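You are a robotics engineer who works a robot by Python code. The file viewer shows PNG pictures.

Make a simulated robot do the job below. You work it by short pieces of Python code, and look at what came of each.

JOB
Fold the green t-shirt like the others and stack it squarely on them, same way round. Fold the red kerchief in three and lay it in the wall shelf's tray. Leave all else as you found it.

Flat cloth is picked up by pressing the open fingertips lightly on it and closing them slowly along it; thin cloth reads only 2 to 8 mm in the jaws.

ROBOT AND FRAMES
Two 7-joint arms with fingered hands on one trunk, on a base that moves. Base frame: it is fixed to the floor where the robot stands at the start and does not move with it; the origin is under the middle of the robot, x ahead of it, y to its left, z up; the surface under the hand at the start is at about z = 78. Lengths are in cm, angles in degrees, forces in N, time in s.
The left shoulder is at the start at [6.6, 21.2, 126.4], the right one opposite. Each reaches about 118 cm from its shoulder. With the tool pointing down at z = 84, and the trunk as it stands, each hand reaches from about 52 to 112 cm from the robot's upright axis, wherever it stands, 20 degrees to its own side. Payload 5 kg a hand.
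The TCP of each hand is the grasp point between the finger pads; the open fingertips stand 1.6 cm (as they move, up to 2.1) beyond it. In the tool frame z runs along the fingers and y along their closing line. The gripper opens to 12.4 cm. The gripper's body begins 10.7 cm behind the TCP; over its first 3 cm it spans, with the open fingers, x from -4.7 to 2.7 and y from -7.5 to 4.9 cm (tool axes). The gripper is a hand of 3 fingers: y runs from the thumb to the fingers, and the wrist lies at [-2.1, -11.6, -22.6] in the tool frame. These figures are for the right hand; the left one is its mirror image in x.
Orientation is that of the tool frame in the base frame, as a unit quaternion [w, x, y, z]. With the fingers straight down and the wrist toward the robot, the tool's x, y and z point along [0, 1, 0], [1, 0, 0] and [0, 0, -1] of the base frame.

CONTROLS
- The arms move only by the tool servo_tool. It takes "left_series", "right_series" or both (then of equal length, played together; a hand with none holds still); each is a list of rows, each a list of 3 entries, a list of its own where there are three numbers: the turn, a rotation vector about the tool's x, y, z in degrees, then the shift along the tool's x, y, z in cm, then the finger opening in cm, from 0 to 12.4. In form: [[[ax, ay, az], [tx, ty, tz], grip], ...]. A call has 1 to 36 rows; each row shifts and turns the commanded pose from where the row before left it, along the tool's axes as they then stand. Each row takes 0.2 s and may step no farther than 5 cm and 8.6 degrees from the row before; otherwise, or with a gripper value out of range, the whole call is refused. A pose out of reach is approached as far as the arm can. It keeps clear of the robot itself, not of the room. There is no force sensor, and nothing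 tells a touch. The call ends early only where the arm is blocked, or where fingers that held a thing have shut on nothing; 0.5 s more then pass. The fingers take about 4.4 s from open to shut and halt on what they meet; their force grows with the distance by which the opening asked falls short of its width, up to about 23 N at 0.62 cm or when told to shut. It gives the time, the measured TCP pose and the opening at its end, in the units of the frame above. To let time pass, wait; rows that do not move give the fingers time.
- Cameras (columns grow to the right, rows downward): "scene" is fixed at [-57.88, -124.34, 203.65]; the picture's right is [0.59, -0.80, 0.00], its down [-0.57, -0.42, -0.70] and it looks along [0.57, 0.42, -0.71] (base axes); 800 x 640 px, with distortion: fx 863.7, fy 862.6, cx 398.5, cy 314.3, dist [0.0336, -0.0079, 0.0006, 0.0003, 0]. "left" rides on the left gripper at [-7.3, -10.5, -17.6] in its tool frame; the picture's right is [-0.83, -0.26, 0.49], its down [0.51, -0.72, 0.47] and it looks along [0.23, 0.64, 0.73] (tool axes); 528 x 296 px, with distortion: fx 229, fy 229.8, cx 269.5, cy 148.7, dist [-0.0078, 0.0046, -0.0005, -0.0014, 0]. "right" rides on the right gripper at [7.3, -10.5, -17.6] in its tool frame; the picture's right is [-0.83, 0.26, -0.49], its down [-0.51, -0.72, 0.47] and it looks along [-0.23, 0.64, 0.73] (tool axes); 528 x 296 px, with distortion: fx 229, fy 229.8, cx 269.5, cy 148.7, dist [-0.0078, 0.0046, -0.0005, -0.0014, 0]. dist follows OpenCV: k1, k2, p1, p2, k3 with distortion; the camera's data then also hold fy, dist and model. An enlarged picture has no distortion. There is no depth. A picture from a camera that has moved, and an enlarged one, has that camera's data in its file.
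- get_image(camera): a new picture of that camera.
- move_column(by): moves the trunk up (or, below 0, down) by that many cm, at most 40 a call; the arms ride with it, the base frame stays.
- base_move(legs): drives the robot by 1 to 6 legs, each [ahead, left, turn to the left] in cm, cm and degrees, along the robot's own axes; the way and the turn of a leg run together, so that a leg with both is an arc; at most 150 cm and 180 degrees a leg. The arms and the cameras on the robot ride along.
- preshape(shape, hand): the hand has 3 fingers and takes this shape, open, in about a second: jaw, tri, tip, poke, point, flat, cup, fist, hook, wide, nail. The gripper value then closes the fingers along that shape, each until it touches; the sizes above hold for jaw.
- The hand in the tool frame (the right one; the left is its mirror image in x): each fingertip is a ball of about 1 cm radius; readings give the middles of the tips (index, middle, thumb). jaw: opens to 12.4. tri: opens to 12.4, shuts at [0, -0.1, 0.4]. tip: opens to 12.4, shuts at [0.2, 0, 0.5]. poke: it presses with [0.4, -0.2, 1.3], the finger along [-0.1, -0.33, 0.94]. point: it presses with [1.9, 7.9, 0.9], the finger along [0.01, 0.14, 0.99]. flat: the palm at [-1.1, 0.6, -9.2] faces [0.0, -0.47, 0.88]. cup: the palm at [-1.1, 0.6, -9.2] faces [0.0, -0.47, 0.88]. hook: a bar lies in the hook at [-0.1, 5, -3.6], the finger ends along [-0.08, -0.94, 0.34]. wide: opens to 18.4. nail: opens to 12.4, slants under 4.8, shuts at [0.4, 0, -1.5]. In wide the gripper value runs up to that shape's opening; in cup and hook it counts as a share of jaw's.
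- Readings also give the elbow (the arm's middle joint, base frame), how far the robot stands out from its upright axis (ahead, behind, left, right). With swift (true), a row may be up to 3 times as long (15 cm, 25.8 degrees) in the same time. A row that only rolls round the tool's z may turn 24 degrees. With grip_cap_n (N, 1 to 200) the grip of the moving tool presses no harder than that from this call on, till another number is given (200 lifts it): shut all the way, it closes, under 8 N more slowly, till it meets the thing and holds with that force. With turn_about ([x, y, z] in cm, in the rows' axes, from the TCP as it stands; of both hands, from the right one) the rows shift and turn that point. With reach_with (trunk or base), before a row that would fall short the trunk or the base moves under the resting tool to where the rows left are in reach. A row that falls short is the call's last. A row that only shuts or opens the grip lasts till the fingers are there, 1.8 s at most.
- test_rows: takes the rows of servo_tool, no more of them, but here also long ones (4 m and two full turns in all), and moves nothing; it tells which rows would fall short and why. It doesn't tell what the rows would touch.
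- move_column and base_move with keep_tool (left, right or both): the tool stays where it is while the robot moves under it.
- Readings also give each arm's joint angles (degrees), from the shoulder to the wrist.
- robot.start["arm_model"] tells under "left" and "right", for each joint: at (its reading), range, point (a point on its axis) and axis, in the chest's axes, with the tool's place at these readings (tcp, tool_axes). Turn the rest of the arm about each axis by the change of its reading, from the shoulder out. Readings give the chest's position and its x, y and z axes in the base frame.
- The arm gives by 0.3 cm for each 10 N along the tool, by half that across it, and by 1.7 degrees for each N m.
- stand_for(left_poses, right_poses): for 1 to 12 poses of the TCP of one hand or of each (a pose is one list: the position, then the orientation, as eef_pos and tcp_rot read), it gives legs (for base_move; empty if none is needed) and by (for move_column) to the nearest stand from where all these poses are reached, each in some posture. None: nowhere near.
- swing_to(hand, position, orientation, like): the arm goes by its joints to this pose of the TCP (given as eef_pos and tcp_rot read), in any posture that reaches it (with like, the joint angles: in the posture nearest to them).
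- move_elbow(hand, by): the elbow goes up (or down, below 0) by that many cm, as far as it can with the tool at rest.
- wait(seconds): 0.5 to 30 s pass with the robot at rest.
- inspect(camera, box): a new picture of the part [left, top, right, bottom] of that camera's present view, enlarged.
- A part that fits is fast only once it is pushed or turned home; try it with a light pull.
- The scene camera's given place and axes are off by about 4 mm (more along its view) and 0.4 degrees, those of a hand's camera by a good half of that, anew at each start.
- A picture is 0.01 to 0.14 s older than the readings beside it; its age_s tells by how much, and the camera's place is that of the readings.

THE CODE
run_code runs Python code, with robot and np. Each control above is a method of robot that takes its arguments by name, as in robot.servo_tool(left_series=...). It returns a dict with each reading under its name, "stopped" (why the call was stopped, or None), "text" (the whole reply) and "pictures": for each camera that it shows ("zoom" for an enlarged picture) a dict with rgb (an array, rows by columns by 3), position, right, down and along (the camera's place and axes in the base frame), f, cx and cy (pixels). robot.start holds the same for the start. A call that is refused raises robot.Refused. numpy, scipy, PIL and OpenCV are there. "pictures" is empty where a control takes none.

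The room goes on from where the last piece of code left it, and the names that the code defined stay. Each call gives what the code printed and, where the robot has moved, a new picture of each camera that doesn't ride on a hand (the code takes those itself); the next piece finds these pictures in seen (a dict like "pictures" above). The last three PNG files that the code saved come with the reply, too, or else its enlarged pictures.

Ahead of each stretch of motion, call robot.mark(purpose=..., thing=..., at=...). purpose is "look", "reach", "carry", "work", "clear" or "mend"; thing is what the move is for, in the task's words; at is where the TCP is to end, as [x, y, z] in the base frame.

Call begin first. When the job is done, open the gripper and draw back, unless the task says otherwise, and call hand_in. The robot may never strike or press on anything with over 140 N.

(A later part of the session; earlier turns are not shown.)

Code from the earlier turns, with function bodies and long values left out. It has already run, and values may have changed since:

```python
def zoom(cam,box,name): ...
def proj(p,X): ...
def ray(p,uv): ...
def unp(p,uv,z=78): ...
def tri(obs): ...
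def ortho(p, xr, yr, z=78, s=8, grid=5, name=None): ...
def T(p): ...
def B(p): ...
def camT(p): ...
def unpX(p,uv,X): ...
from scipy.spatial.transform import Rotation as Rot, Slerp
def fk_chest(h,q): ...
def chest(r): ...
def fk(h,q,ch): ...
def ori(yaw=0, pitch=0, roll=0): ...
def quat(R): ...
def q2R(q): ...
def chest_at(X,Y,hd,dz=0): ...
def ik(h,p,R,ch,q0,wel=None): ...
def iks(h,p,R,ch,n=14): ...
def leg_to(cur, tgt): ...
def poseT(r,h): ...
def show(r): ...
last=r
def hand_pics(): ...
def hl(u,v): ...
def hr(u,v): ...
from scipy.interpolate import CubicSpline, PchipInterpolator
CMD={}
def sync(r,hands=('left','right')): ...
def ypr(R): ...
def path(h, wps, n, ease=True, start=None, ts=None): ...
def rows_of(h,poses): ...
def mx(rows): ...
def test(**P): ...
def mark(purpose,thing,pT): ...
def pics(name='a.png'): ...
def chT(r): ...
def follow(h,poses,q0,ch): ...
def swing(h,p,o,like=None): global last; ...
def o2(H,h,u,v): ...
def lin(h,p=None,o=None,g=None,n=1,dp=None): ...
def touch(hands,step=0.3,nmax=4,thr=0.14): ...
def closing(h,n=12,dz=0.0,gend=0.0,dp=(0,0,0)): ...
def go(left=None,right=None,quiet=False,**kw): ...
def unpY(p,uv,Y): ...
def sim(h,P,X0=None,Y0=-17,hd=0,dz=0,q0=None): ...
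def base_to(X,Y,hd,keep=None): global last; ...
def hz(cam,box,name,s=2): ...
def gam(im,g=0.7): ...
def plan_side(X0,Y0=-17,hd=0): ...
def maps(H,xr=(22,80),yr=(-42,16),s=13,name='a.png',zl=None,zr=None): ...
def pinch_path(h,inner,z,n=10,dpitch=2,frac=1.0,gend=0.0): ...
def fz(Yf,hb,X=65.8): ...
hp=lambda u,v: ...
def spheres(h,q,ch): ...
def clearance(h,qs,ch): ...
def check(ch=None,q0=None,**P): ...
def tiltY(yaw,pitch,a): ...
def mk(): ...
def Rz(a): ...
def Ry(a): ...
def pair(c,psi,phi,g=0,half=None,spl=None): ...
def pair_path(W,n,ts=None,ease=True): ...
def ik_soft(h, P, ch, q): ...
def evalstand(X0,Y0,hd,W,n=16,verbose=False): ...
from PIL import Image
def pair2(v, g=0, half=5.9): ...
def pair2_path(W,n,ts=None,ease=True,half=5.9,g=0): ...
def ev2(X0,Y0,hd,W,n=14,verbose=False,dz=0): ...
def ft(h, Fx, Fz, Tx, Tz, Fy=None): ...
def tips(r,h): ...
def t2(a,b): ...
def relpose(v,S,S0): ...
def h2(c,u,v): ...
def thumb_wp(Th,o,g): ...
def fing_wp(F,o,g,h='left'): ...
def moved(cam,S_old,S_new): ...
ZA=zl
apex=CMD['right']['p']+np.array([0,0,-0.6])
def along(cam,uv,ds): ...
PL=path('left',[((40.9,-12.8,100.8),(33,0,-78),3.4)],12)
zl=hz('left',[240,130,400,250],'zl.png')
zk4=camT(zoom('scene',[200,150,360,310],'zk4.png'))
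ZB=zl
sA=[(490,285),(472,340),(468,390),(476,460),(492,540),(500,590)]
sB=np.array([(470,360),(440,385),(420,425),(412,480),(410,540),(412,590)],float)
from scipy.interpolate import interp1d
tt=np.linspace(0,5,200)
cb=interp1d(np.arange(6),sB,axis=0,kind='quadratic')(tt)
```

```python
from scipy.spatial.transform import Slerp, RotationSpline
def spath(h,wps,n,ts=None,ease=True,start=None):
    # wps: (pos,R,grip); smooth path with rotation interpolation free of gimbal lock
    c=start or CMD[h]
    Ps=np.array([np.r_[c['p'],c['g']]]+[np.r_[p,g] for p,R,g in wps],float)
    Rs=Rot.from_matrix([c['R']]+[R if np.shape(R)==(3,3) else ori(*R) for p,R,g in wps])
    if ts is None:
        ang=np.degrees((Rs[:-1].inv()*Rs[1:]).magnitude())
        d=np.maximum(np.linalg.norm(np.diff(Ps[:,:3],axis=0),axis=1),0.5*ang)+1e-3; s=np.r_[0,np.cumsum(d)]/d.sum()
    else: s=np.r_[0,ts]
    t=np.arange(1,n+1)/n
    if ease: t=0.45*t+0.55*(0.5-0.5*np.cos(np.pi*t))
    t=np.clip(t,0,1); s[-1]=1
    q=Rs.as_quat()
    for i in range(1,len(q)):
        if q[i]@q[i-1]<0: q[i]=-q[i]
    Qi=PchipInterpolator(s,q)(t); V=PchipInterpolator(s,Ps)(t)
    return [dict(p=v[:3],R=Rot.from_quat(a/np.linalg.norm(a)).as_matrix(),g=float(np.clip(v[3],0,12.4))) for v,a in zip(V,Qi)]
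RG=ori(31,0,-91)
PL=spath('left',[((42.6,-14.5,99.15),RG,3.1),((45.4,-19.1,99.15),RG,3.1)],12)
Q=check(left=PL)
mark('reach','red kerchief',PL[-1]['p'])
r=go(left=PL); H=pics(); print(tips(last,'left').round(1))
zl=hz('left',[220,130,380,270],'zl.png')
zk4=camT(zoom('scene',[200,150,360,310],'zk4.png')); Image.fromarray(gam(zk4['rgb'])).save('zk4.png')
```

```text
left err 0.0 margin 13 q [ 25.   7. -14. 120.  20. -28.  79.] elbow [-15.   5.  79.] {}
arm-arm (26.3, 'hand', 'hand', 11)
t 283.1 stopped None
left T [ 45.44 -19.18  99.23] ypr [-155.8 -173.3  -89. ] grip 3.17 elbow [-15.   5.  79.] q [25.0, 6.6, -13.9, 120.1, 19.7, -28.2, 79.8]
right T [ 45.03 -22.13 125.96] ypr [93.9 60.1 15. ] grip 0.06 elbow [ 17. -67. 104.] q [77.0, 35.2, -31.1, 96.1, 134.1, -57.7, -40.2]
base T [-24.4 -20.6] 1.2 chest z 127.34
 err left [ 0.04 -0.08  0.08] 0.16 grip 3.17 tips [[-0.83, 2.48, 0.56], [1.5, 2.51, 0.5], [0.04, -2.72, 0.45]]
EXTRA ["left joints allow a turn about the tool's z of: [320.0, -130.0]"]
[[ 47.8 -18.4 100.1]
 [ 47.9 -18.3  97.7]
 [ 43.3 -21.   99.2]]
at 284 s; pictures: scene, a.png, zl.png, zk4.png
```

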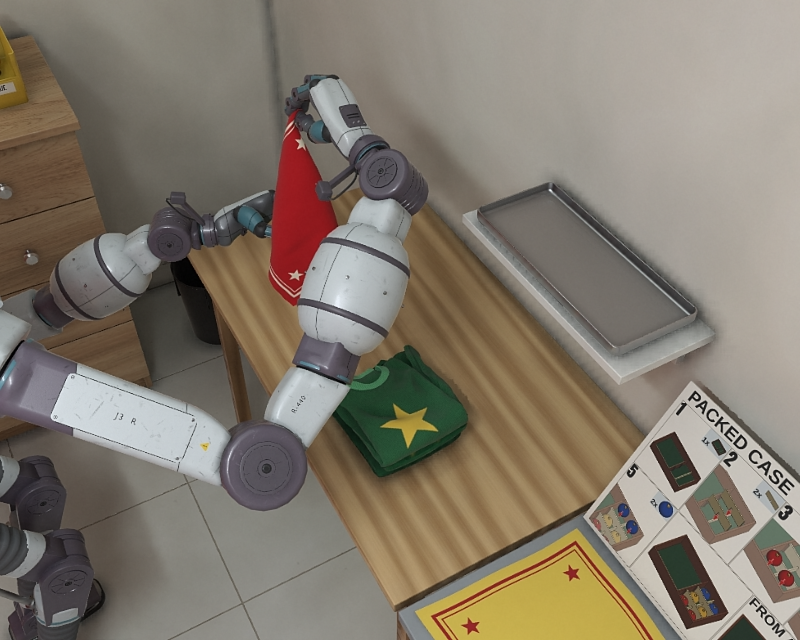

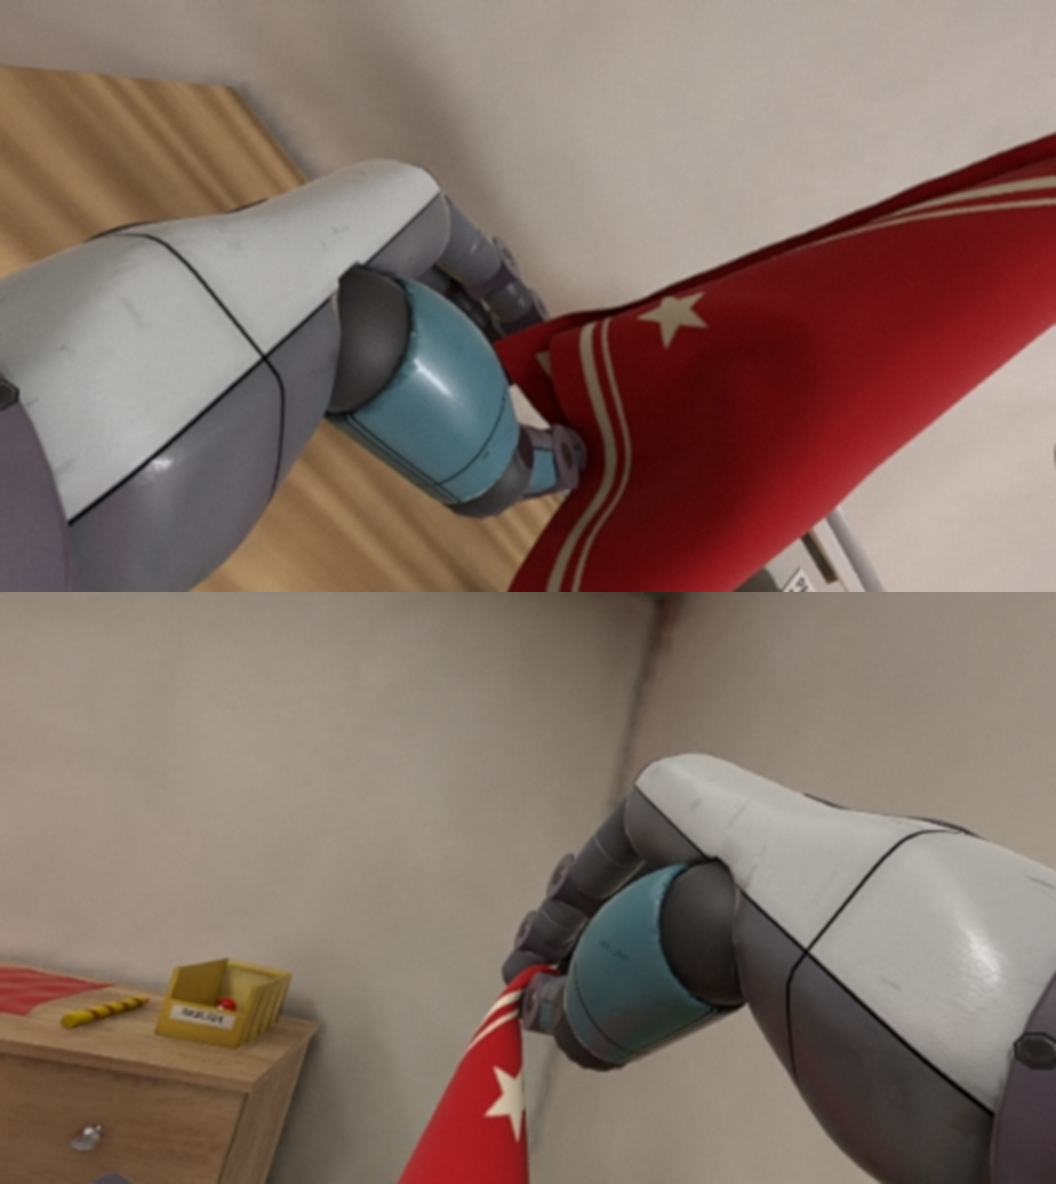

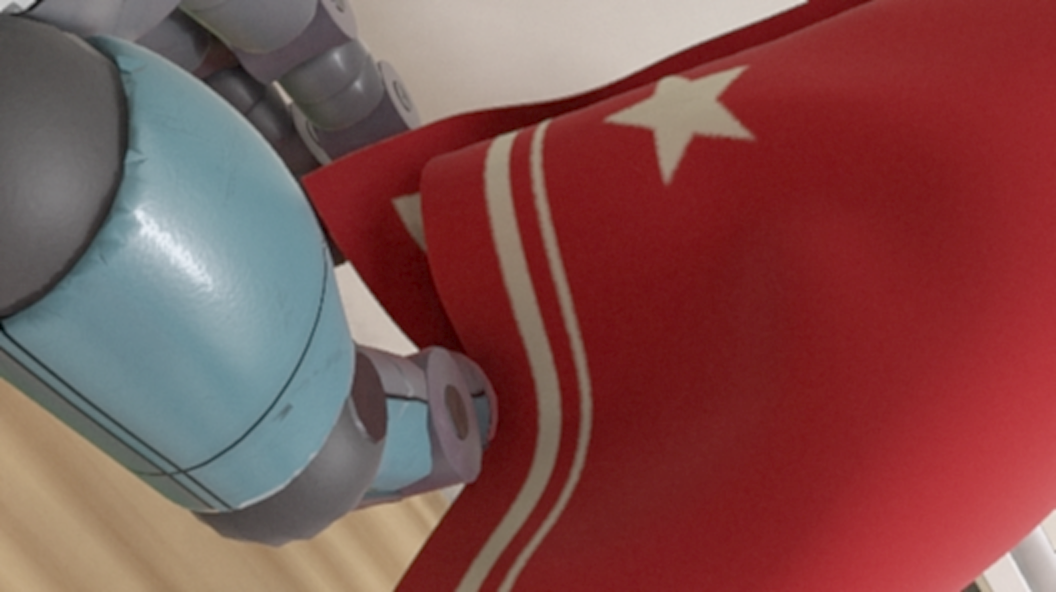

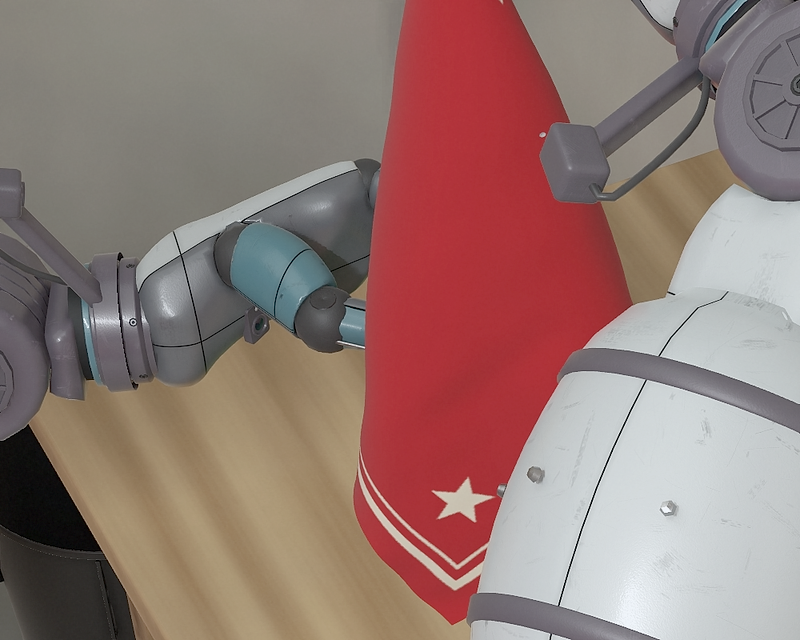

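```python
c=CMD['left']; idx=c['p']+c['R']@np.array([-0.83,2.6,0.5])
def idx_wp(I,R,g): return (I-R@np.array([-0.83,g/2+1.05,0.5]),R,g)
R2=c['R']@Rz(27)
PL=spath('left',[idx_wp(idx+np.array([0,0,0.15]),R2,2.9)],6)
Q=check(left=PL)
mark('reach','red kerchief',PL[-1]['p'])
r=go(left=PL); H=pics(); print(tips(last,'left').round(1))
zl=hz('left',[220,130,380,270],'zl.png')
```

```text
left err 0.0 margin 25 q [ 28.  17. -21. 112.  16.  -1.  70.] elbow [-13.  13.  81.] {}
arm-arm (26.6, 'hand', 'hand', 0)
t 285.6 stopped None
left T [ 46.02 -18.82  98.18] ypr [-60.9  92.  -63.2] grip 3.06 elbow [-13.  13.  80.] q [28.0, 16.6, -20.9, 111.7, 16.5, -1.3, 69.5]
right T [ 45.03 -22.14 125.98] ypr [93.8 60.3 14.9] grip 0.06 elbow [ 17. -67. 104.] q [77.0, 35.2, -31.1, 96.1, 134.1, -57.7, -40.2]
base T [-24.4 -20.6] 1.2 chest z 127.33
 err left [-0.03 -0.09 -0.08] 0.27 grip 3.06 tips [[-0.83, 2.48, 0.56], [1.39, 2.4, 0.47], [-0.08, -2.6, 0.4]]
EXTRA ["left joints allow a turn about the tool's z of: [290.0, -160.0]"]
[[ 47.9 -18.3 100. ]
 [ 48.6 -17.8  98. ]
 [ 44.2 -20.4  97.1]]
at 288 s; pictures: scene, a.png, zl.png
```

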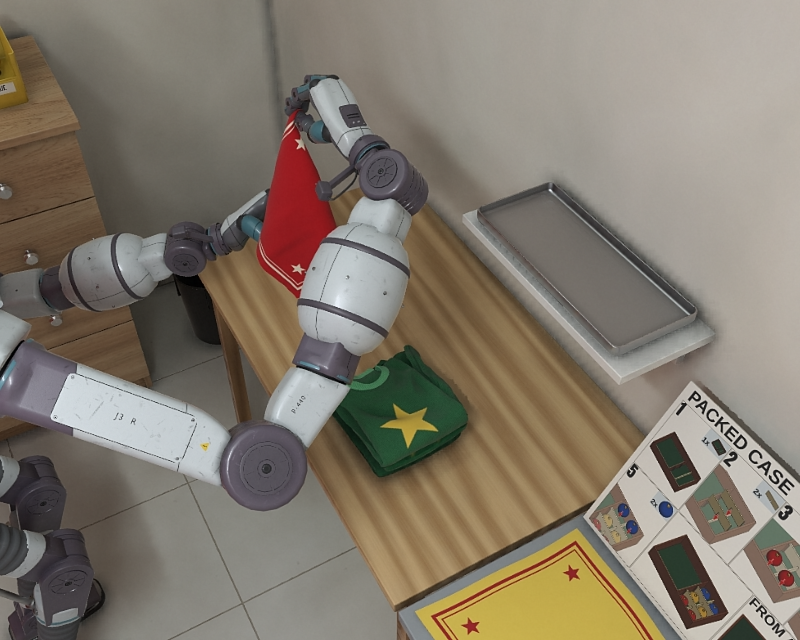

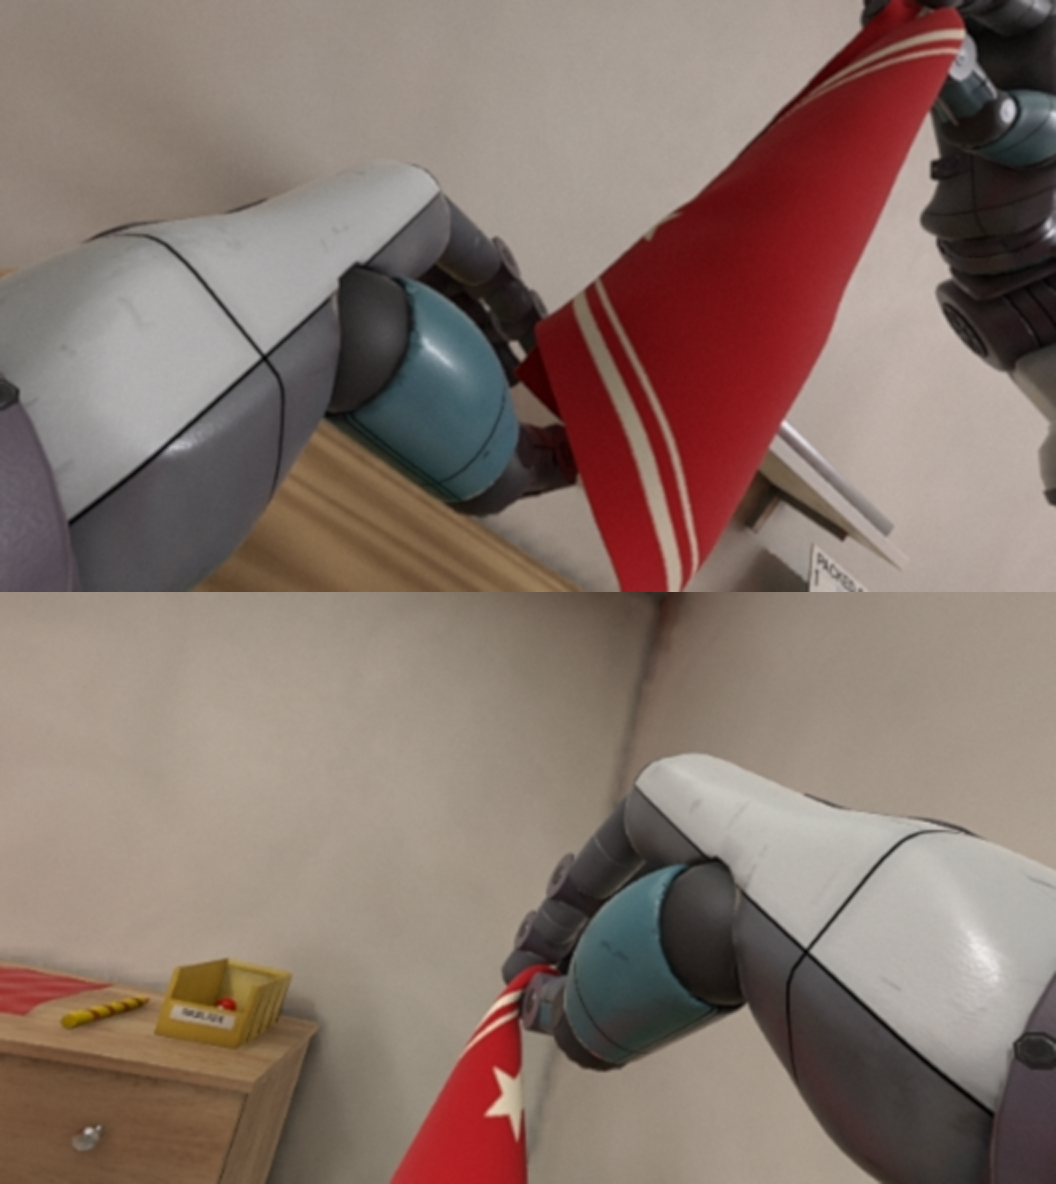

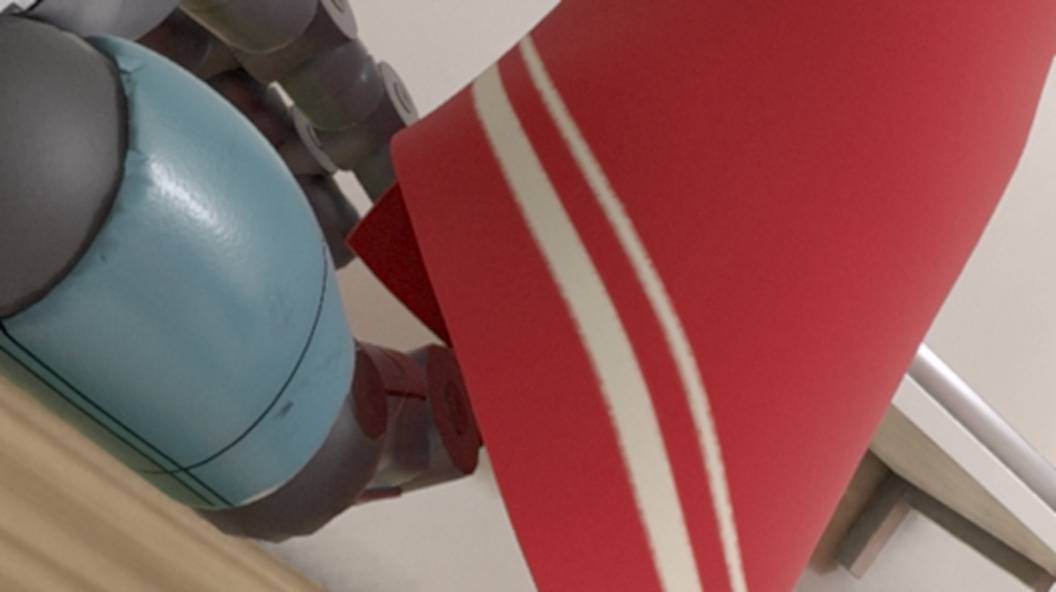

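```python
q=tri([h2(ZA,300,378),h2(zl,347,241)]); print(q)
p,R=poseT(last,'left')[:2]; print('tool',(R.T@(q[0]-p)).round(2))
q2=tri([h2(ZA,372,385),h2(zl,440,335)]); print(q2,(R.T@(q2[0]-p)).round(2))
for uv in [(392,140),(440,310),(500,480)]:
    print(uv,[(a.round(1).tolist(),(R.T@(a-p)).round(1).tolist()) for a in along(zl,(uv[0]/2,uv[1]/2),[15,17,19])])
```

```text
(array([ 43.59, -16.61,  98.43]), array([0.02, 0.02]))
tool [-0.7  -0.72 -3.14]
(array([ 44.96, -20.22,  98.14]), array([0.22, 0.22])) [-0.69 -1.48  0.66]
(392, 140) [([11.8, -5.4, 99.2], [-11.4, -19.4, -29.0]), ([9.9, -4.8, 99.1], [-12.0, -20.6, -30.5]), ([8.0, -4.2, 99.0], [-12.5, -21.8, -32.0])]
(440, 310) [([39.4, -16.9, 98.8], [-2.7, -3.9, -5.0]), ([41.2, -17.8, 98.6], [-2.1, -3.0, -3.3]), ([43.0, -18.7, 98.5], [-1.5, -2.1, -1.6])]
(500, 480) [([38.2, -18.7, 97.5], [-2.5, -6.2, -4.1]), ([39.8, -19.8, 97.2], [-1.8, -5.7, -2.3]), ([41.4, -21.0, 96.9], [-1.1, -5.1, -0.5])]
at 288 s; pictures: none, as the robot has not moved
```

```python
R3=ori(27,0,-91)@Rz(8); Rm=ori(29,0,-91)@Rz(22)
def th_wp(Th,R,g): return (np.array(Th)-R@np.array([0,-(g/2+1.05),0.4]),R,g)
PL=spath('left',[th_wp((43.2,-20.1,97.6),Rm,2.8),th_wp((43.3,-19.8,99.3),R3,2.4)],7)
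PL2=spath('left',[th_wp((44.3,-19.35,99.45),R3,0)],6,start=PL[-1],ease=False); PL2+=[dict(PL2[-1])]*2
Q=check(left=PL+PL2)
mark('reach','red kerchief',PL2[-1]['p'])
r=go(left=PL+PL2); H=pics(); print(tips(last,'left').round(1))
zl=hz('left',[220,130,380,270],'zl.png')
```

```text
left err 0.0 margin 26 q [ 27.  16. -18. 118.  24. -19.  78.] elbow [-14.  12.  80.] {}
arm-arm (26.9, 'hand', 'hand', 9)
t 293.7 stopped None
left T [ 45.03 -18.61  99.62] ypr [-70.6  97.9 -81.8] grip 0.03 elbow [-14.  12.  80.] q [27.2, 15.5, -17.8, 118.2, 24.0, -18.9, 77.8]
right T [ 45.03 -22.15 125.97] ypr [93.8 60.3 14.9] grip 0.06 elbow [ 17. -67. 104.] q [77.0, 35.2, -31.1, 96.1, 134.1, -57.7, -40.2]
base T [-24.4 -20.6] 1.2 chest z 127.33
 err left [-0.02 -0.09  0.03] 0.27 grip 0.03 tips [[-0.9, 1.1, 0.41], [1.47, 0.2, 0.33], [-0.22, -0.65, 0.17]]
EXTRA ["left joints allow a turn about the tool's z of: [320.0, -140.0]"]
[[ 46.1 -18.5 100.7]
 [ 45.6 -18.7  98.2]
 [ 44.5 -19.1  99.7]]
at 295 s; pictures: scene, a.png, zl.png
```

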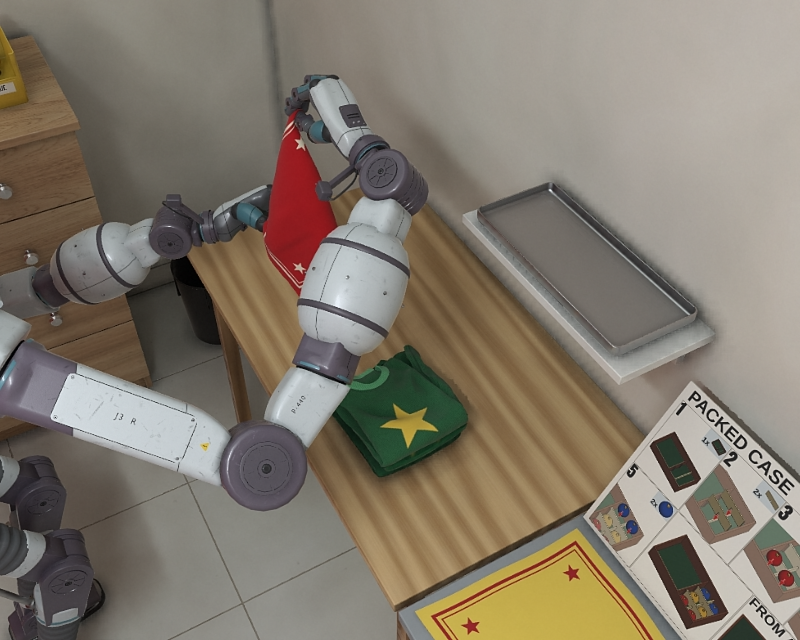

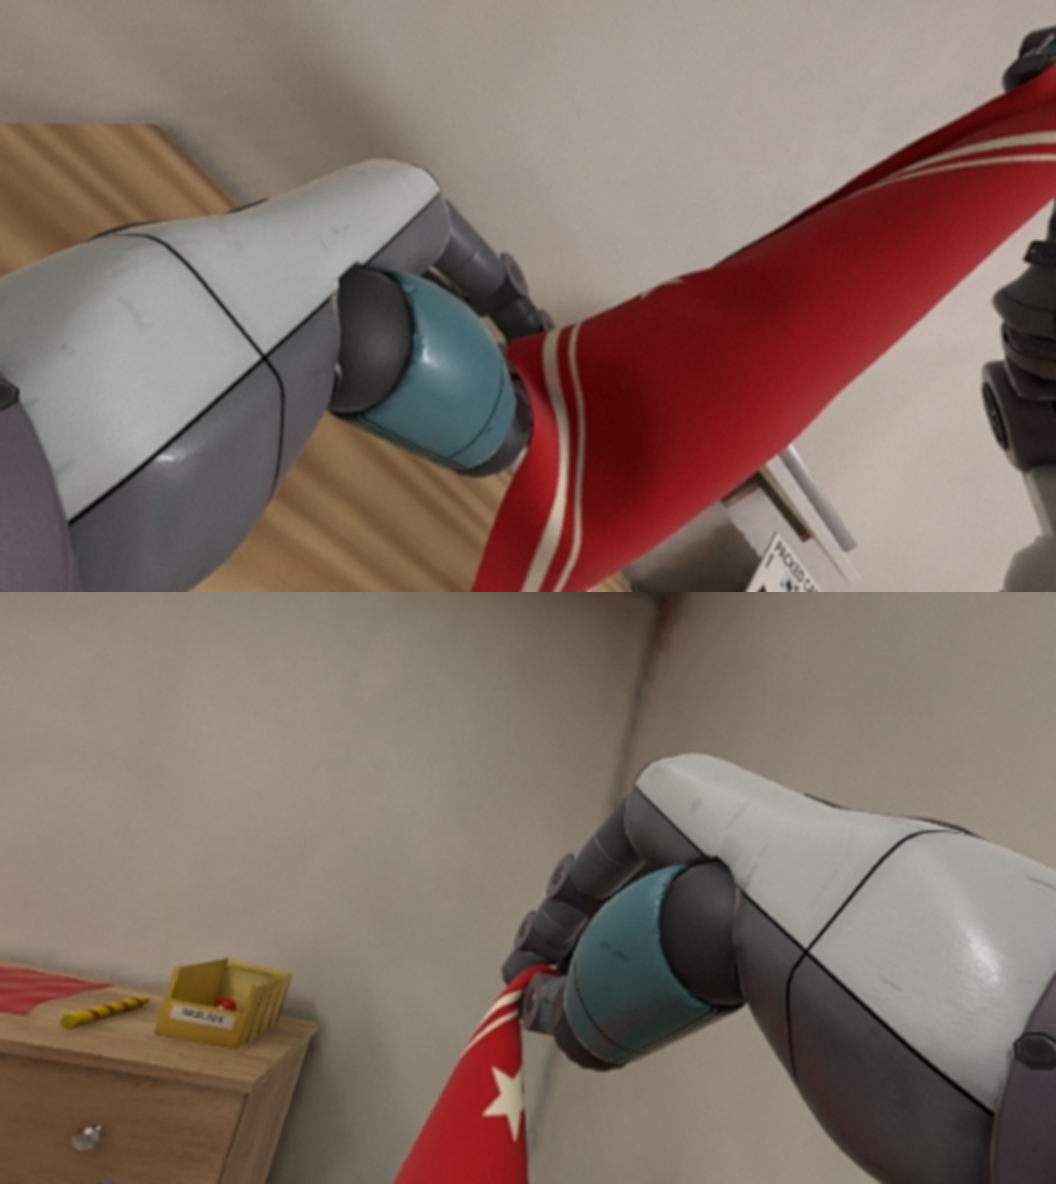

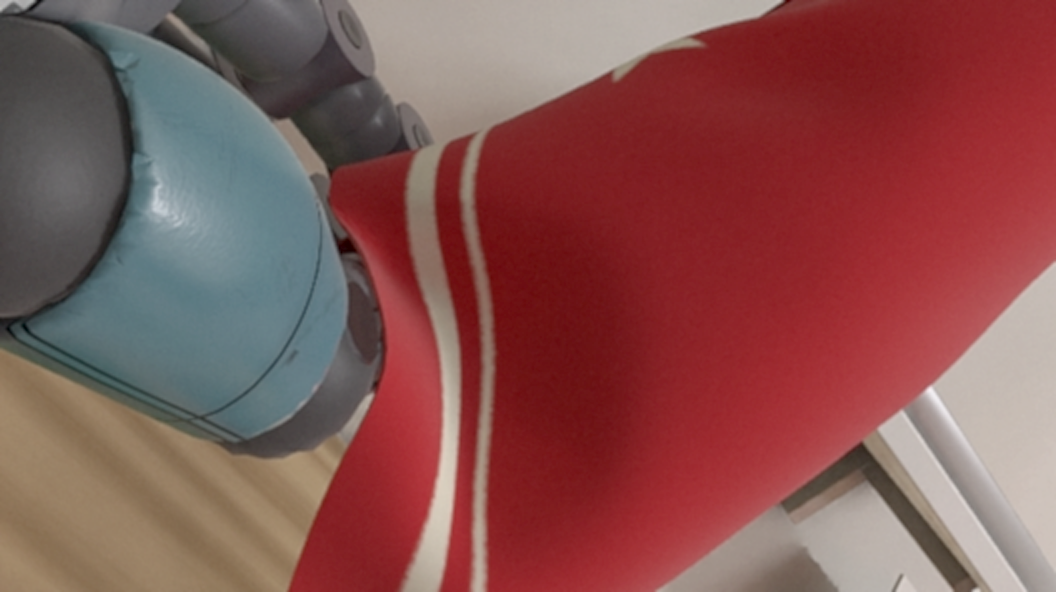

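```python
PL=spath('left',[((46.5,-12,102.5),(18,0,-72),0),((47.5,-4.5,110),(8,8,-48),0)],16)
PR=spath('right',[((46.5,-24,122.5),(86,58,2),0)],16)
print(max(np.linalg.norm(a['p']-b['p']) for a,b in zip(PL,PR)))
Q=check(left=PL,right=PR); r=test(left=PL,right=PR)
if 'every row is in reach' in r['text']:
    mark('work','red kerchief',PL[-1]['p'])
    r=go(left=PL,right=PR); H=pics()
    zk4=camT(zoom('scene',[170,70,420,320],'zk4.png')); Image.fromarray(gam(zk4['rgb'])).save('zk4.png')
```

```text
26.508158304445537
left err 0.0 margin 21 q [ 57.  47. -22. 123.  50. -62.  73.] elbow [  2.  35. 100.] {}
right err 0.0 margin 30 q [ 73.  37. -28. 100. 128. -54. -51.] elbow [ 14. -69. 102.] {}
arm-arm (26.1, 'hand', 'hand', 15)
{'left_series': (16, (np.float64(1.51), np.float64(3.52))), 'right_series': (16, (np.float64(0.35), np.float64(1.25)))}
every row is in reach
left fingertips at the last pose, as now bent (base frame): [[42.2, -24.8, 110.5], [41.8, -23.0, 108.7], [40.8, -23.9, 110.0]]
right fingertips at the last pose, as now bent (base frame): [[32.0, -40.1, 122.7], [34.2, -41.1, 122.9], [32.8, -41.4, 122.1]]
t 298.4 stopped None
left T [ 47.43  -4.59 110.04] ypr [  7.9   8.3 -48.1] grip 0.0 elbow [  1.  35. 100.] q [57.8, 47.6, -22.9, 123.1, 49.6, -62.0, 74.0]
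right T [ 46.59 -24.16 122.47] ypr [86.  58.   2.2] grip 0.1 elbow [ 14. -69. 103.] q [72.6, 37.6, -28.4, 99.4, 128.6, -54.5, -51.1]
base T [-24.4 -20.6] 1.2 chest z 127.33
 err left [-0.07 -0.09  0.04] 0.2 grip 0.0 tips [[-1.07, 1.15, 0.46], [1.53, 0.01, 0.13], [-0.19, -0.48, 0.19]]
 err right [ 0.09 -0.16 -0.03] 0.23 grip 0.1 tips [[0.93, 0.61, 0.48], [-1.53, 0.95, 0.34], [-0.43, -0.41, 0.06]]
EXTRA ["left joints allow a turn about the tool's z of: [230.0, -110.0]", "right joints allow a turn about the tool's z of: [40.0, -140.0]"]
at 299 s; pictures: scene, a.png, zk4.png
```

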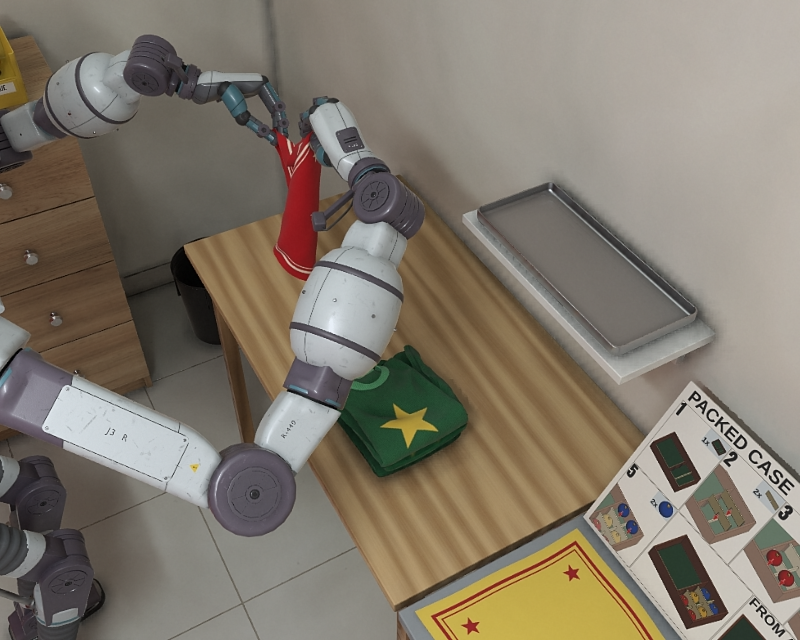

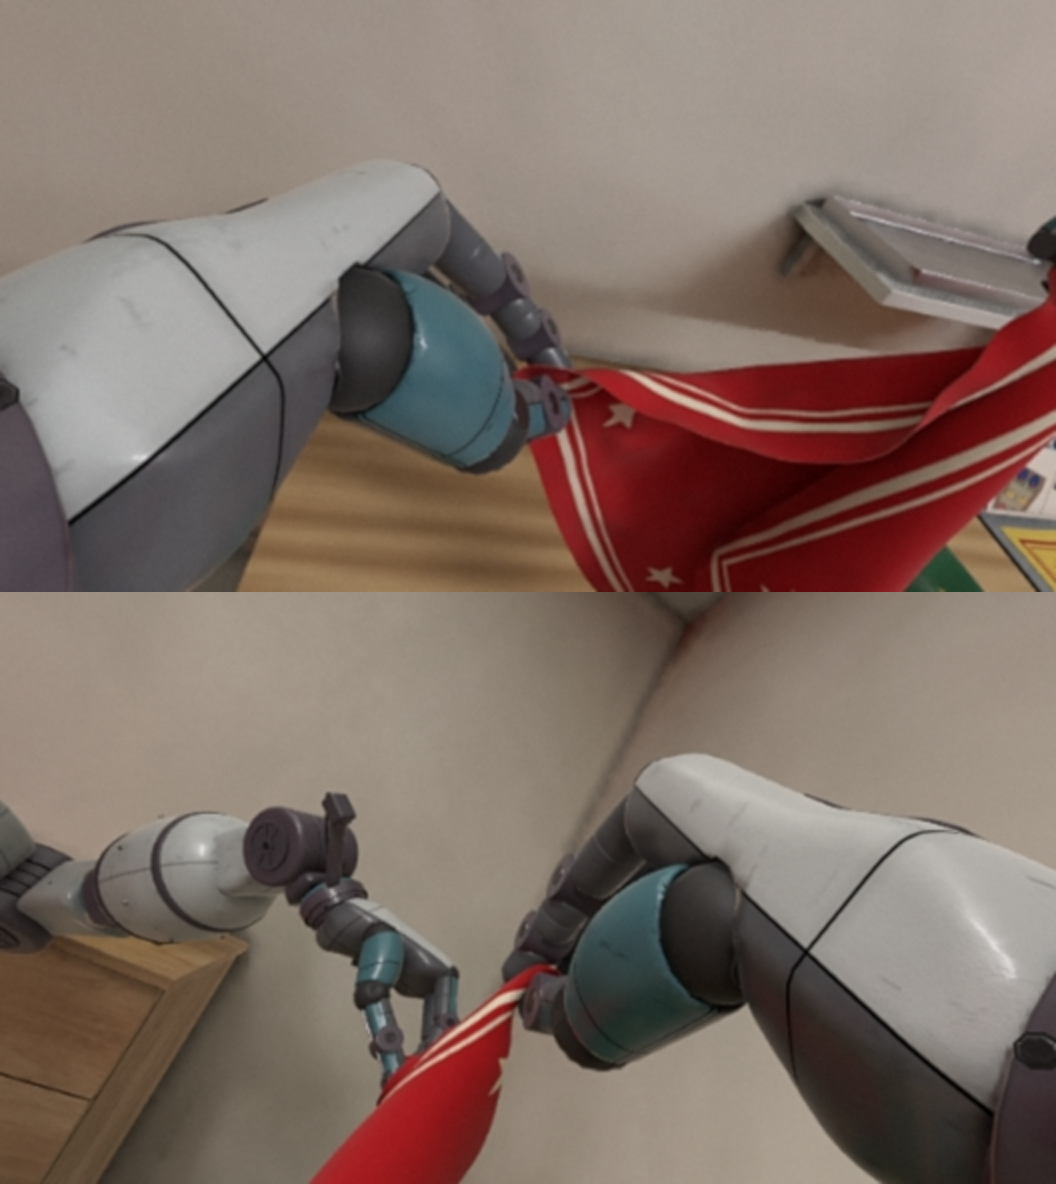

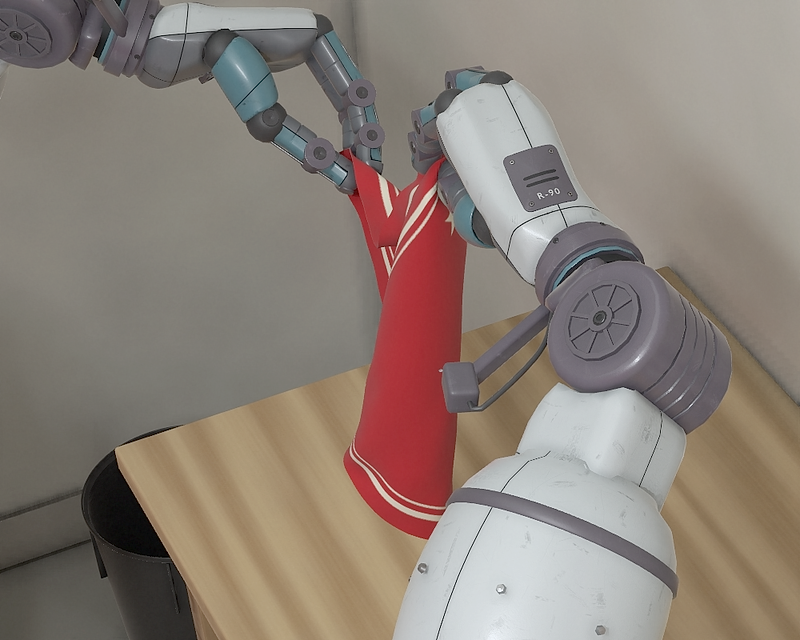

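```python
PL=spath('left',[((49.5,-0.8,113),(0,25,-15),0)],16)
PR=spath('right',[((49.5,-26.4,113.6),(72,52,-25),0)],16)
print(max(np.linalg.norm(a['p']-b['p']) for a,b in zip(PL,PR)))
Q=check(left=PL,right=PR); r=test(left=PL,right=PR)
if 'every row is in reach' in r['text']:
    mark('work','red kerchief',(PL[-1]['p']+PR[-1]['p'])/2)
    r=go(left=PL,right=PR); H=pics()
    zk4=camT(zoom('scene',[170,70,420,320],'zk4.png')); Image.fromarray(gam(zk4['rgb'])).save('zk4.png')
```

```text
25.60703028466987
left err 0.0 margin 18 q [ 71.  50. -34. 126.  32. -75.  60.] elbow [  6.  36. 106.] {'ybox': (4.0, 'elbow', 15)}
right err 0.0 margin 36 q [ 63.  42. -27. 107. 112. -44. -70.] elbow [  8. -72. 100.] {}
arm-arm (22.9, 'cam', 'hand', 15)
{'left_series': (16, (np.float64(0.42), np.float64(2.96))), 'right_series': (16, (np.float64(0.79), np.float64(2.59)))}
every row is in reach
left fingertips at the last pose, as now bent (base frame): [[45.4, -22.5, 113.4], [45.4, -19.9, 112.5], [44.3, -21.3, 112.7]]
right fingertips at the last pose, as now bent (base frame): [[34.0, -43.4, 113.4], [35.6, -44.7, 114.7], [34.5, -45.0, 113.4]]
t 303.2 stopped None
left T [ 49.53  -0.86 113.03] ypr [ -0.1  25.2 -15.1] grip 0.0 elbow [  6.  36. 106.] q [70.4, 49.3, -33.6, 126.0, 31.8, -74.7, 60.0]
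right T [ 49.6  -26.48 113.53] ypr [ 72.1  52.  -25.2] grip 0.1 elbow [  8. -72. 100.] q [63.6, 42.0, -27.6, 107.1, 112.6, -43.5, -71.0]
base T [-24.4 -20.6] 1.2 chest z 127.3
 err left [ 0.03 -0.06  0.03] 0.21 grip 0.0 tips [[-0.92, 1.08, 0.56], [1.53, 0.01, 0.13], [-0.19, -0.48, 0.19]]
 err right [ 0.1  -0.08 -0.07] 0.18 grip 0.1 tips [[0.93, 0.61, 0.48], [-1.48, 0.9, 0.43], [-0.37, -0.32, -0.07]]
EXTRA ["left joints allow a turn about the tool's z of: [230.0, -50.0]", "right joints allow a turn about the tool's z of: [20.0, -150.0]"]
at 305 s; pictures: scene, a.png, zk4.png
```

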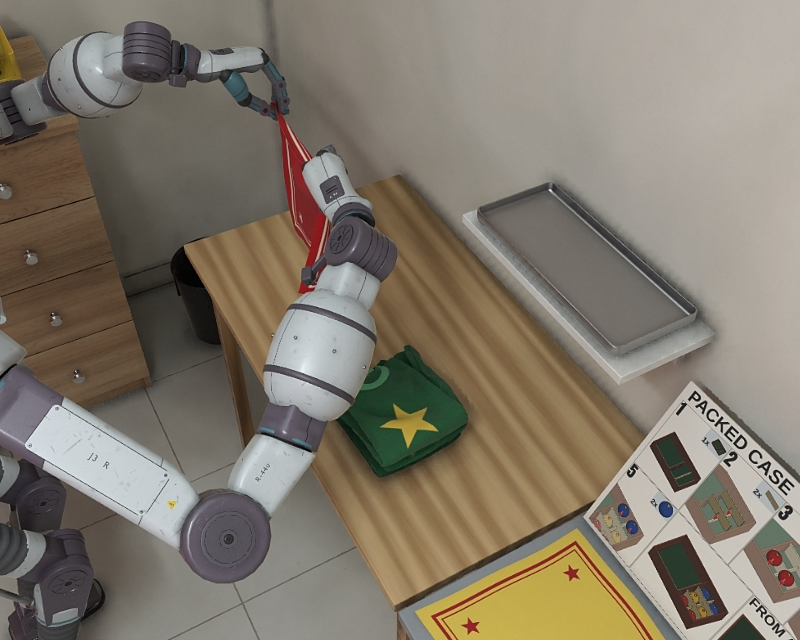

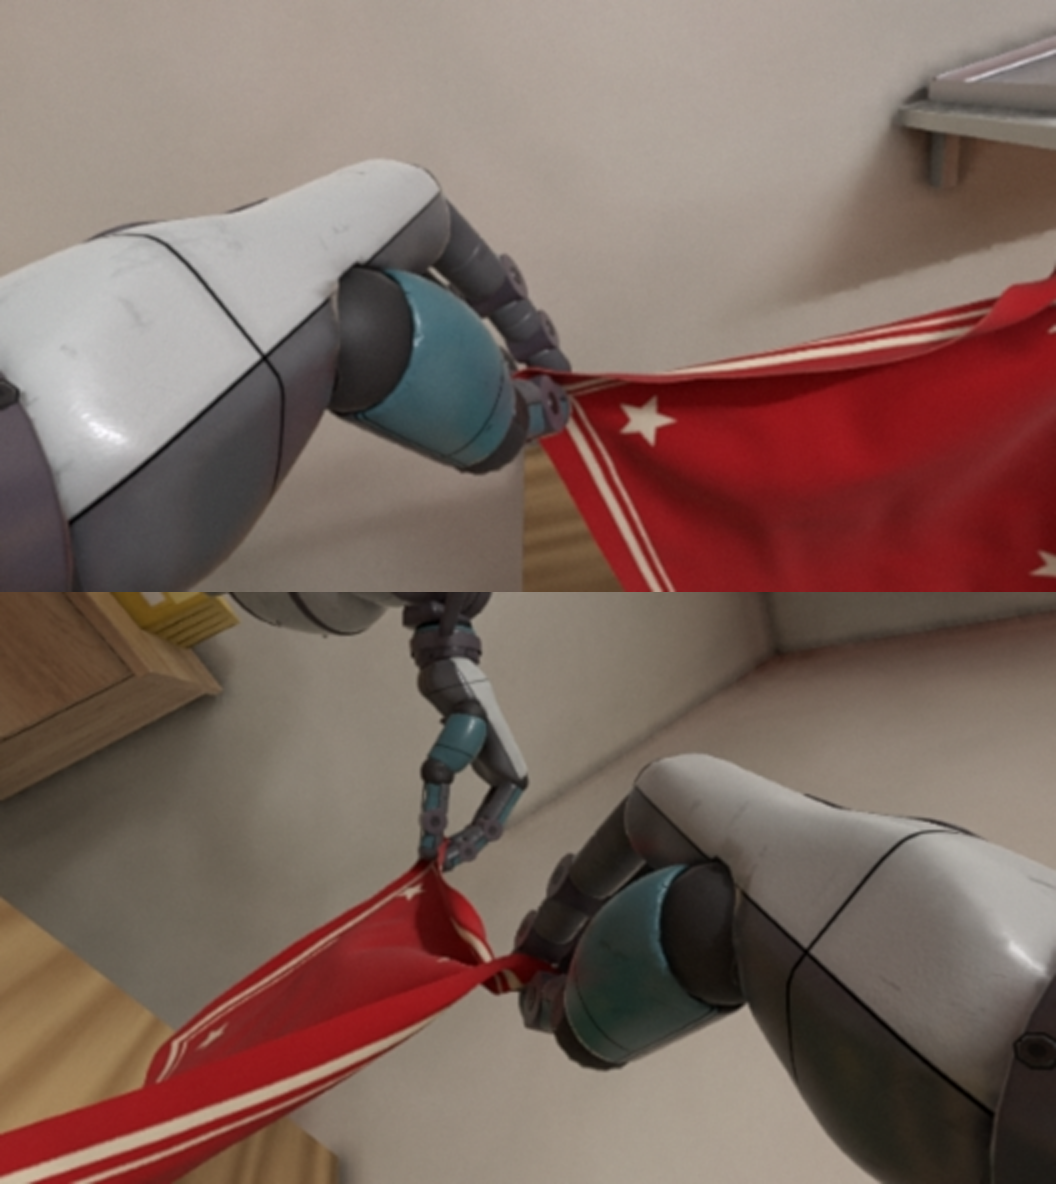

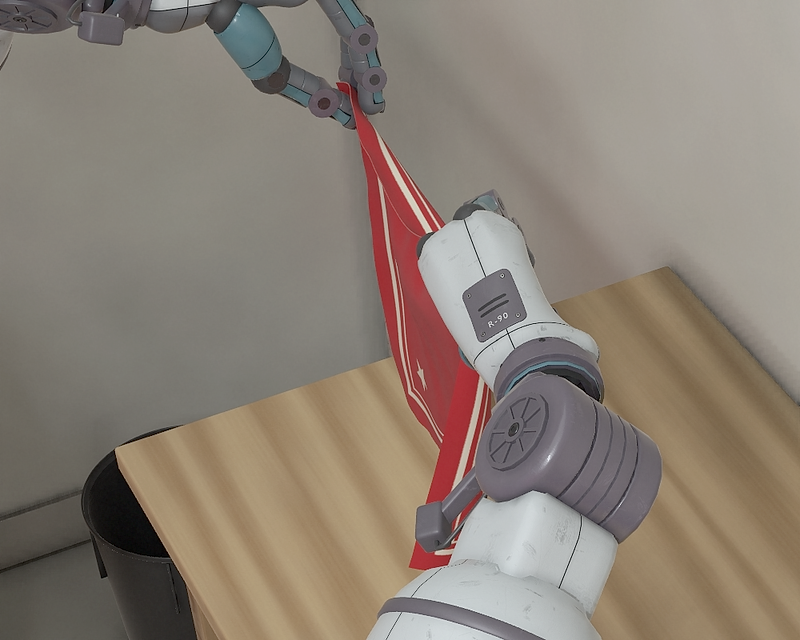

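```python
zr=hz('right',[190,110,310,230],'zr.png'); zl=hz('left',[240,120,528,296],'zl.png')
for y in (-26,-24,-22): print(np.round(unpY(zk4,(410,568),y),1))
print('A star',tri([(zk4,(421,378)),o2(H,'right',212,1038)]),'B star',[np.round(unpY(H['left'],(1050/2,568/2),y),1) for y in (-20,-22)], [np.round(unpX(H['left'],(1050/2,568/2),x),1) for x in (48,50,52)])
print('D star',tri([o2(H,'left',646,421),o2(H,'right',413,891)]))
```

```text
[ 39.3 -26.   91.2]
[ 40.1 -24.   89.2]
[ 40.8 -22.   87.2]
A star (array([50.08, -6.02, 90.74]), array([0.58, 0.58])) B star [array([ 44.1, -20. , 100.4]), array([ 45.6, -22. ,  97. ])] [array([ 48. , -25.1,  91.8]), array([ 50. , -27.7,  87.4]), array([ 52. , -30.2,  83. ])]
D star (array([ 49.76,  -5.42, 109.6 ]), array([0.25, 0.25]))
at 307 s; pictures: zr.png, zl.png
```

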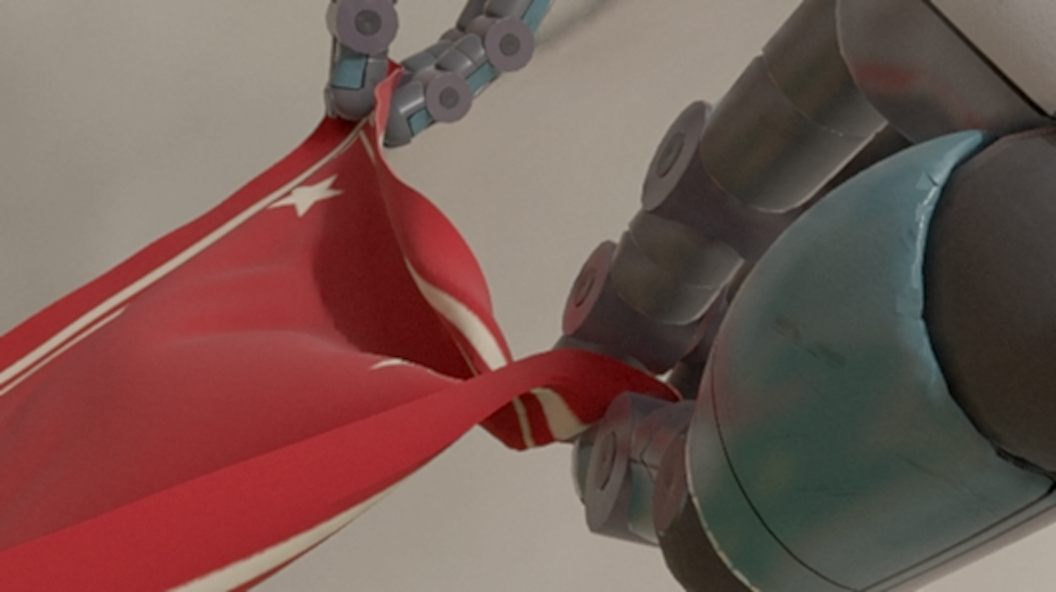

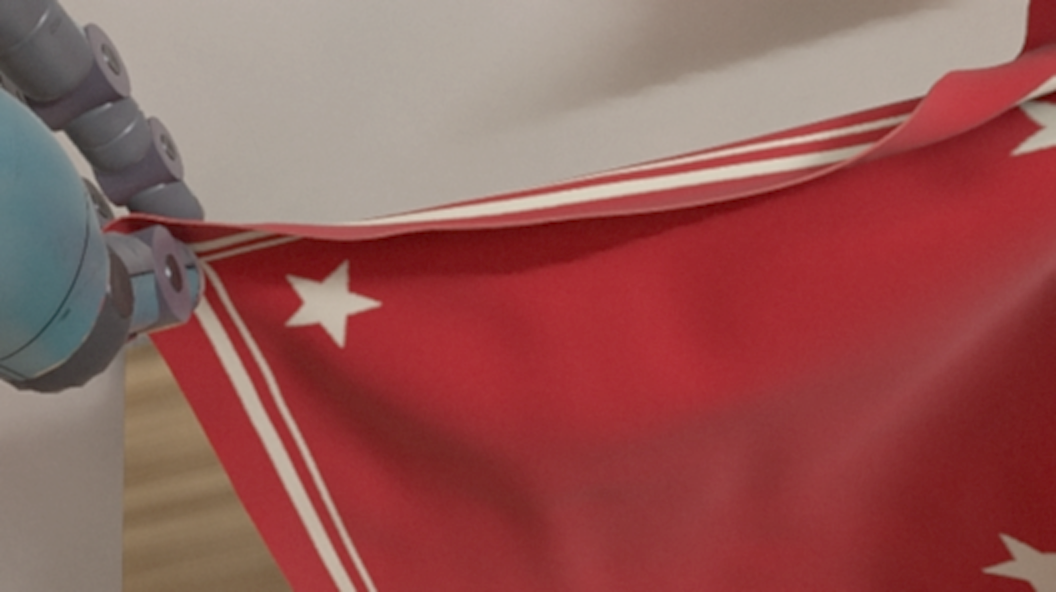

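```python
def Rxz(x,z):
    z=np.array(z,float); z/=np.linalg.norm(z); x=np.array(x,float); x-=z*(x@z); x/=np.linalg.norm(x); return np.c_[x,np.cross(z,x),z]
RH=Rxz((-0.35,-0.3,-0.88),(0.3,0.85,-0.43))
PL=spath('left',[((51,0.2,109.3),(0,12,-12),0)],16)
PR=spath('right',[((51,-26.7,109.6),RH,0)],16)
Q=check(left=PL,right=PR); r=test(left=PL,right=PR)
if 'every row is in reach' in r['text']:
    mark('work','red kerchief',(PL[-1]['p']+PR[-1]['p'])/2)
    r=go(left=PL,right=PR); H=pics()
    zk4=camT(zoom('scene',[190,100,430,320],'zk4.png')); Image.fromarray(gam(zk4['rgb'])).save('zk4.png')
```

```text
left err 0.0 margin 18 q [ 75.  48. -37. 118.  43. -80.  52.] elbow [  8.  35. 107.] {'ybox': (4.1, 'elbow', 0)}
right err 0.0 margin 25 q [  74.   31.  -28.   83.  123.  -90. -127.] elbow [ 17. -64. 102.] {}
arm-arm (22.9, 'cam', 'hand', 0)
{'left_series': (16, (np.float64(0.34), np.float64(1.09))), 'right_series': (16, (np.float64(0.35), np.float64(4.74)))}
every row is in reach
left fingertips at the last pose, as now bent (base frame): [[47.2, -22.2, 109.2], [47.2, -19.6, 108.8], [46.0, -20.9, 109.1]]
right fingertips at the last pose, as now bent (base frame): [[35.0, -44.8, 108.7], [35.9, -44.3, 110.9], [35.9, -45.6, 109.9]]
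t 310.3 stopped None
left T [ 5.0980e+01 -3.0000e-02  1.0924e+02] ypr [  0.1  12.2 -12.2] grip 0.0 elbow [  9.  35. 107.] q [75.1, 47.8, -37.0, 117.8, 43.1, -79.5, 52.5]
right T [ 51.14 -26.73 109.55] ypr [132.2  25.5 -61.6] grip 0.08 elbow [ 17. -64. 102.] q [74.3, 30.2, -27.9, 82.6, 122.1, -90.6, -127.7]
base T [-24.4 -20.6] 1.2 chest z 127.37
 err left [-0.02 -0.23 -0.06] 0.28 grip 0.0 tips [[-0.92, 1.08, 0.56], [1.53, 0.01, 0.13], [-0.19, -0.48, 0.19]]
 err right [ 0.14 -0.03 -0.05] 0.37 grip 0.08 tips [[0.9, 0.56, 0.38], [-1.51, 1.01, 0.44], [-0.42, -0.29, 0.01]]
EXTRA ["left joints allow a turn about the tool's z of: [220.0, -110.0]", "right joints allow a turn about the tool's z of: [150.0, -60.0]"]
at 312 s; pictures: scene, a.png, zk4.png
```

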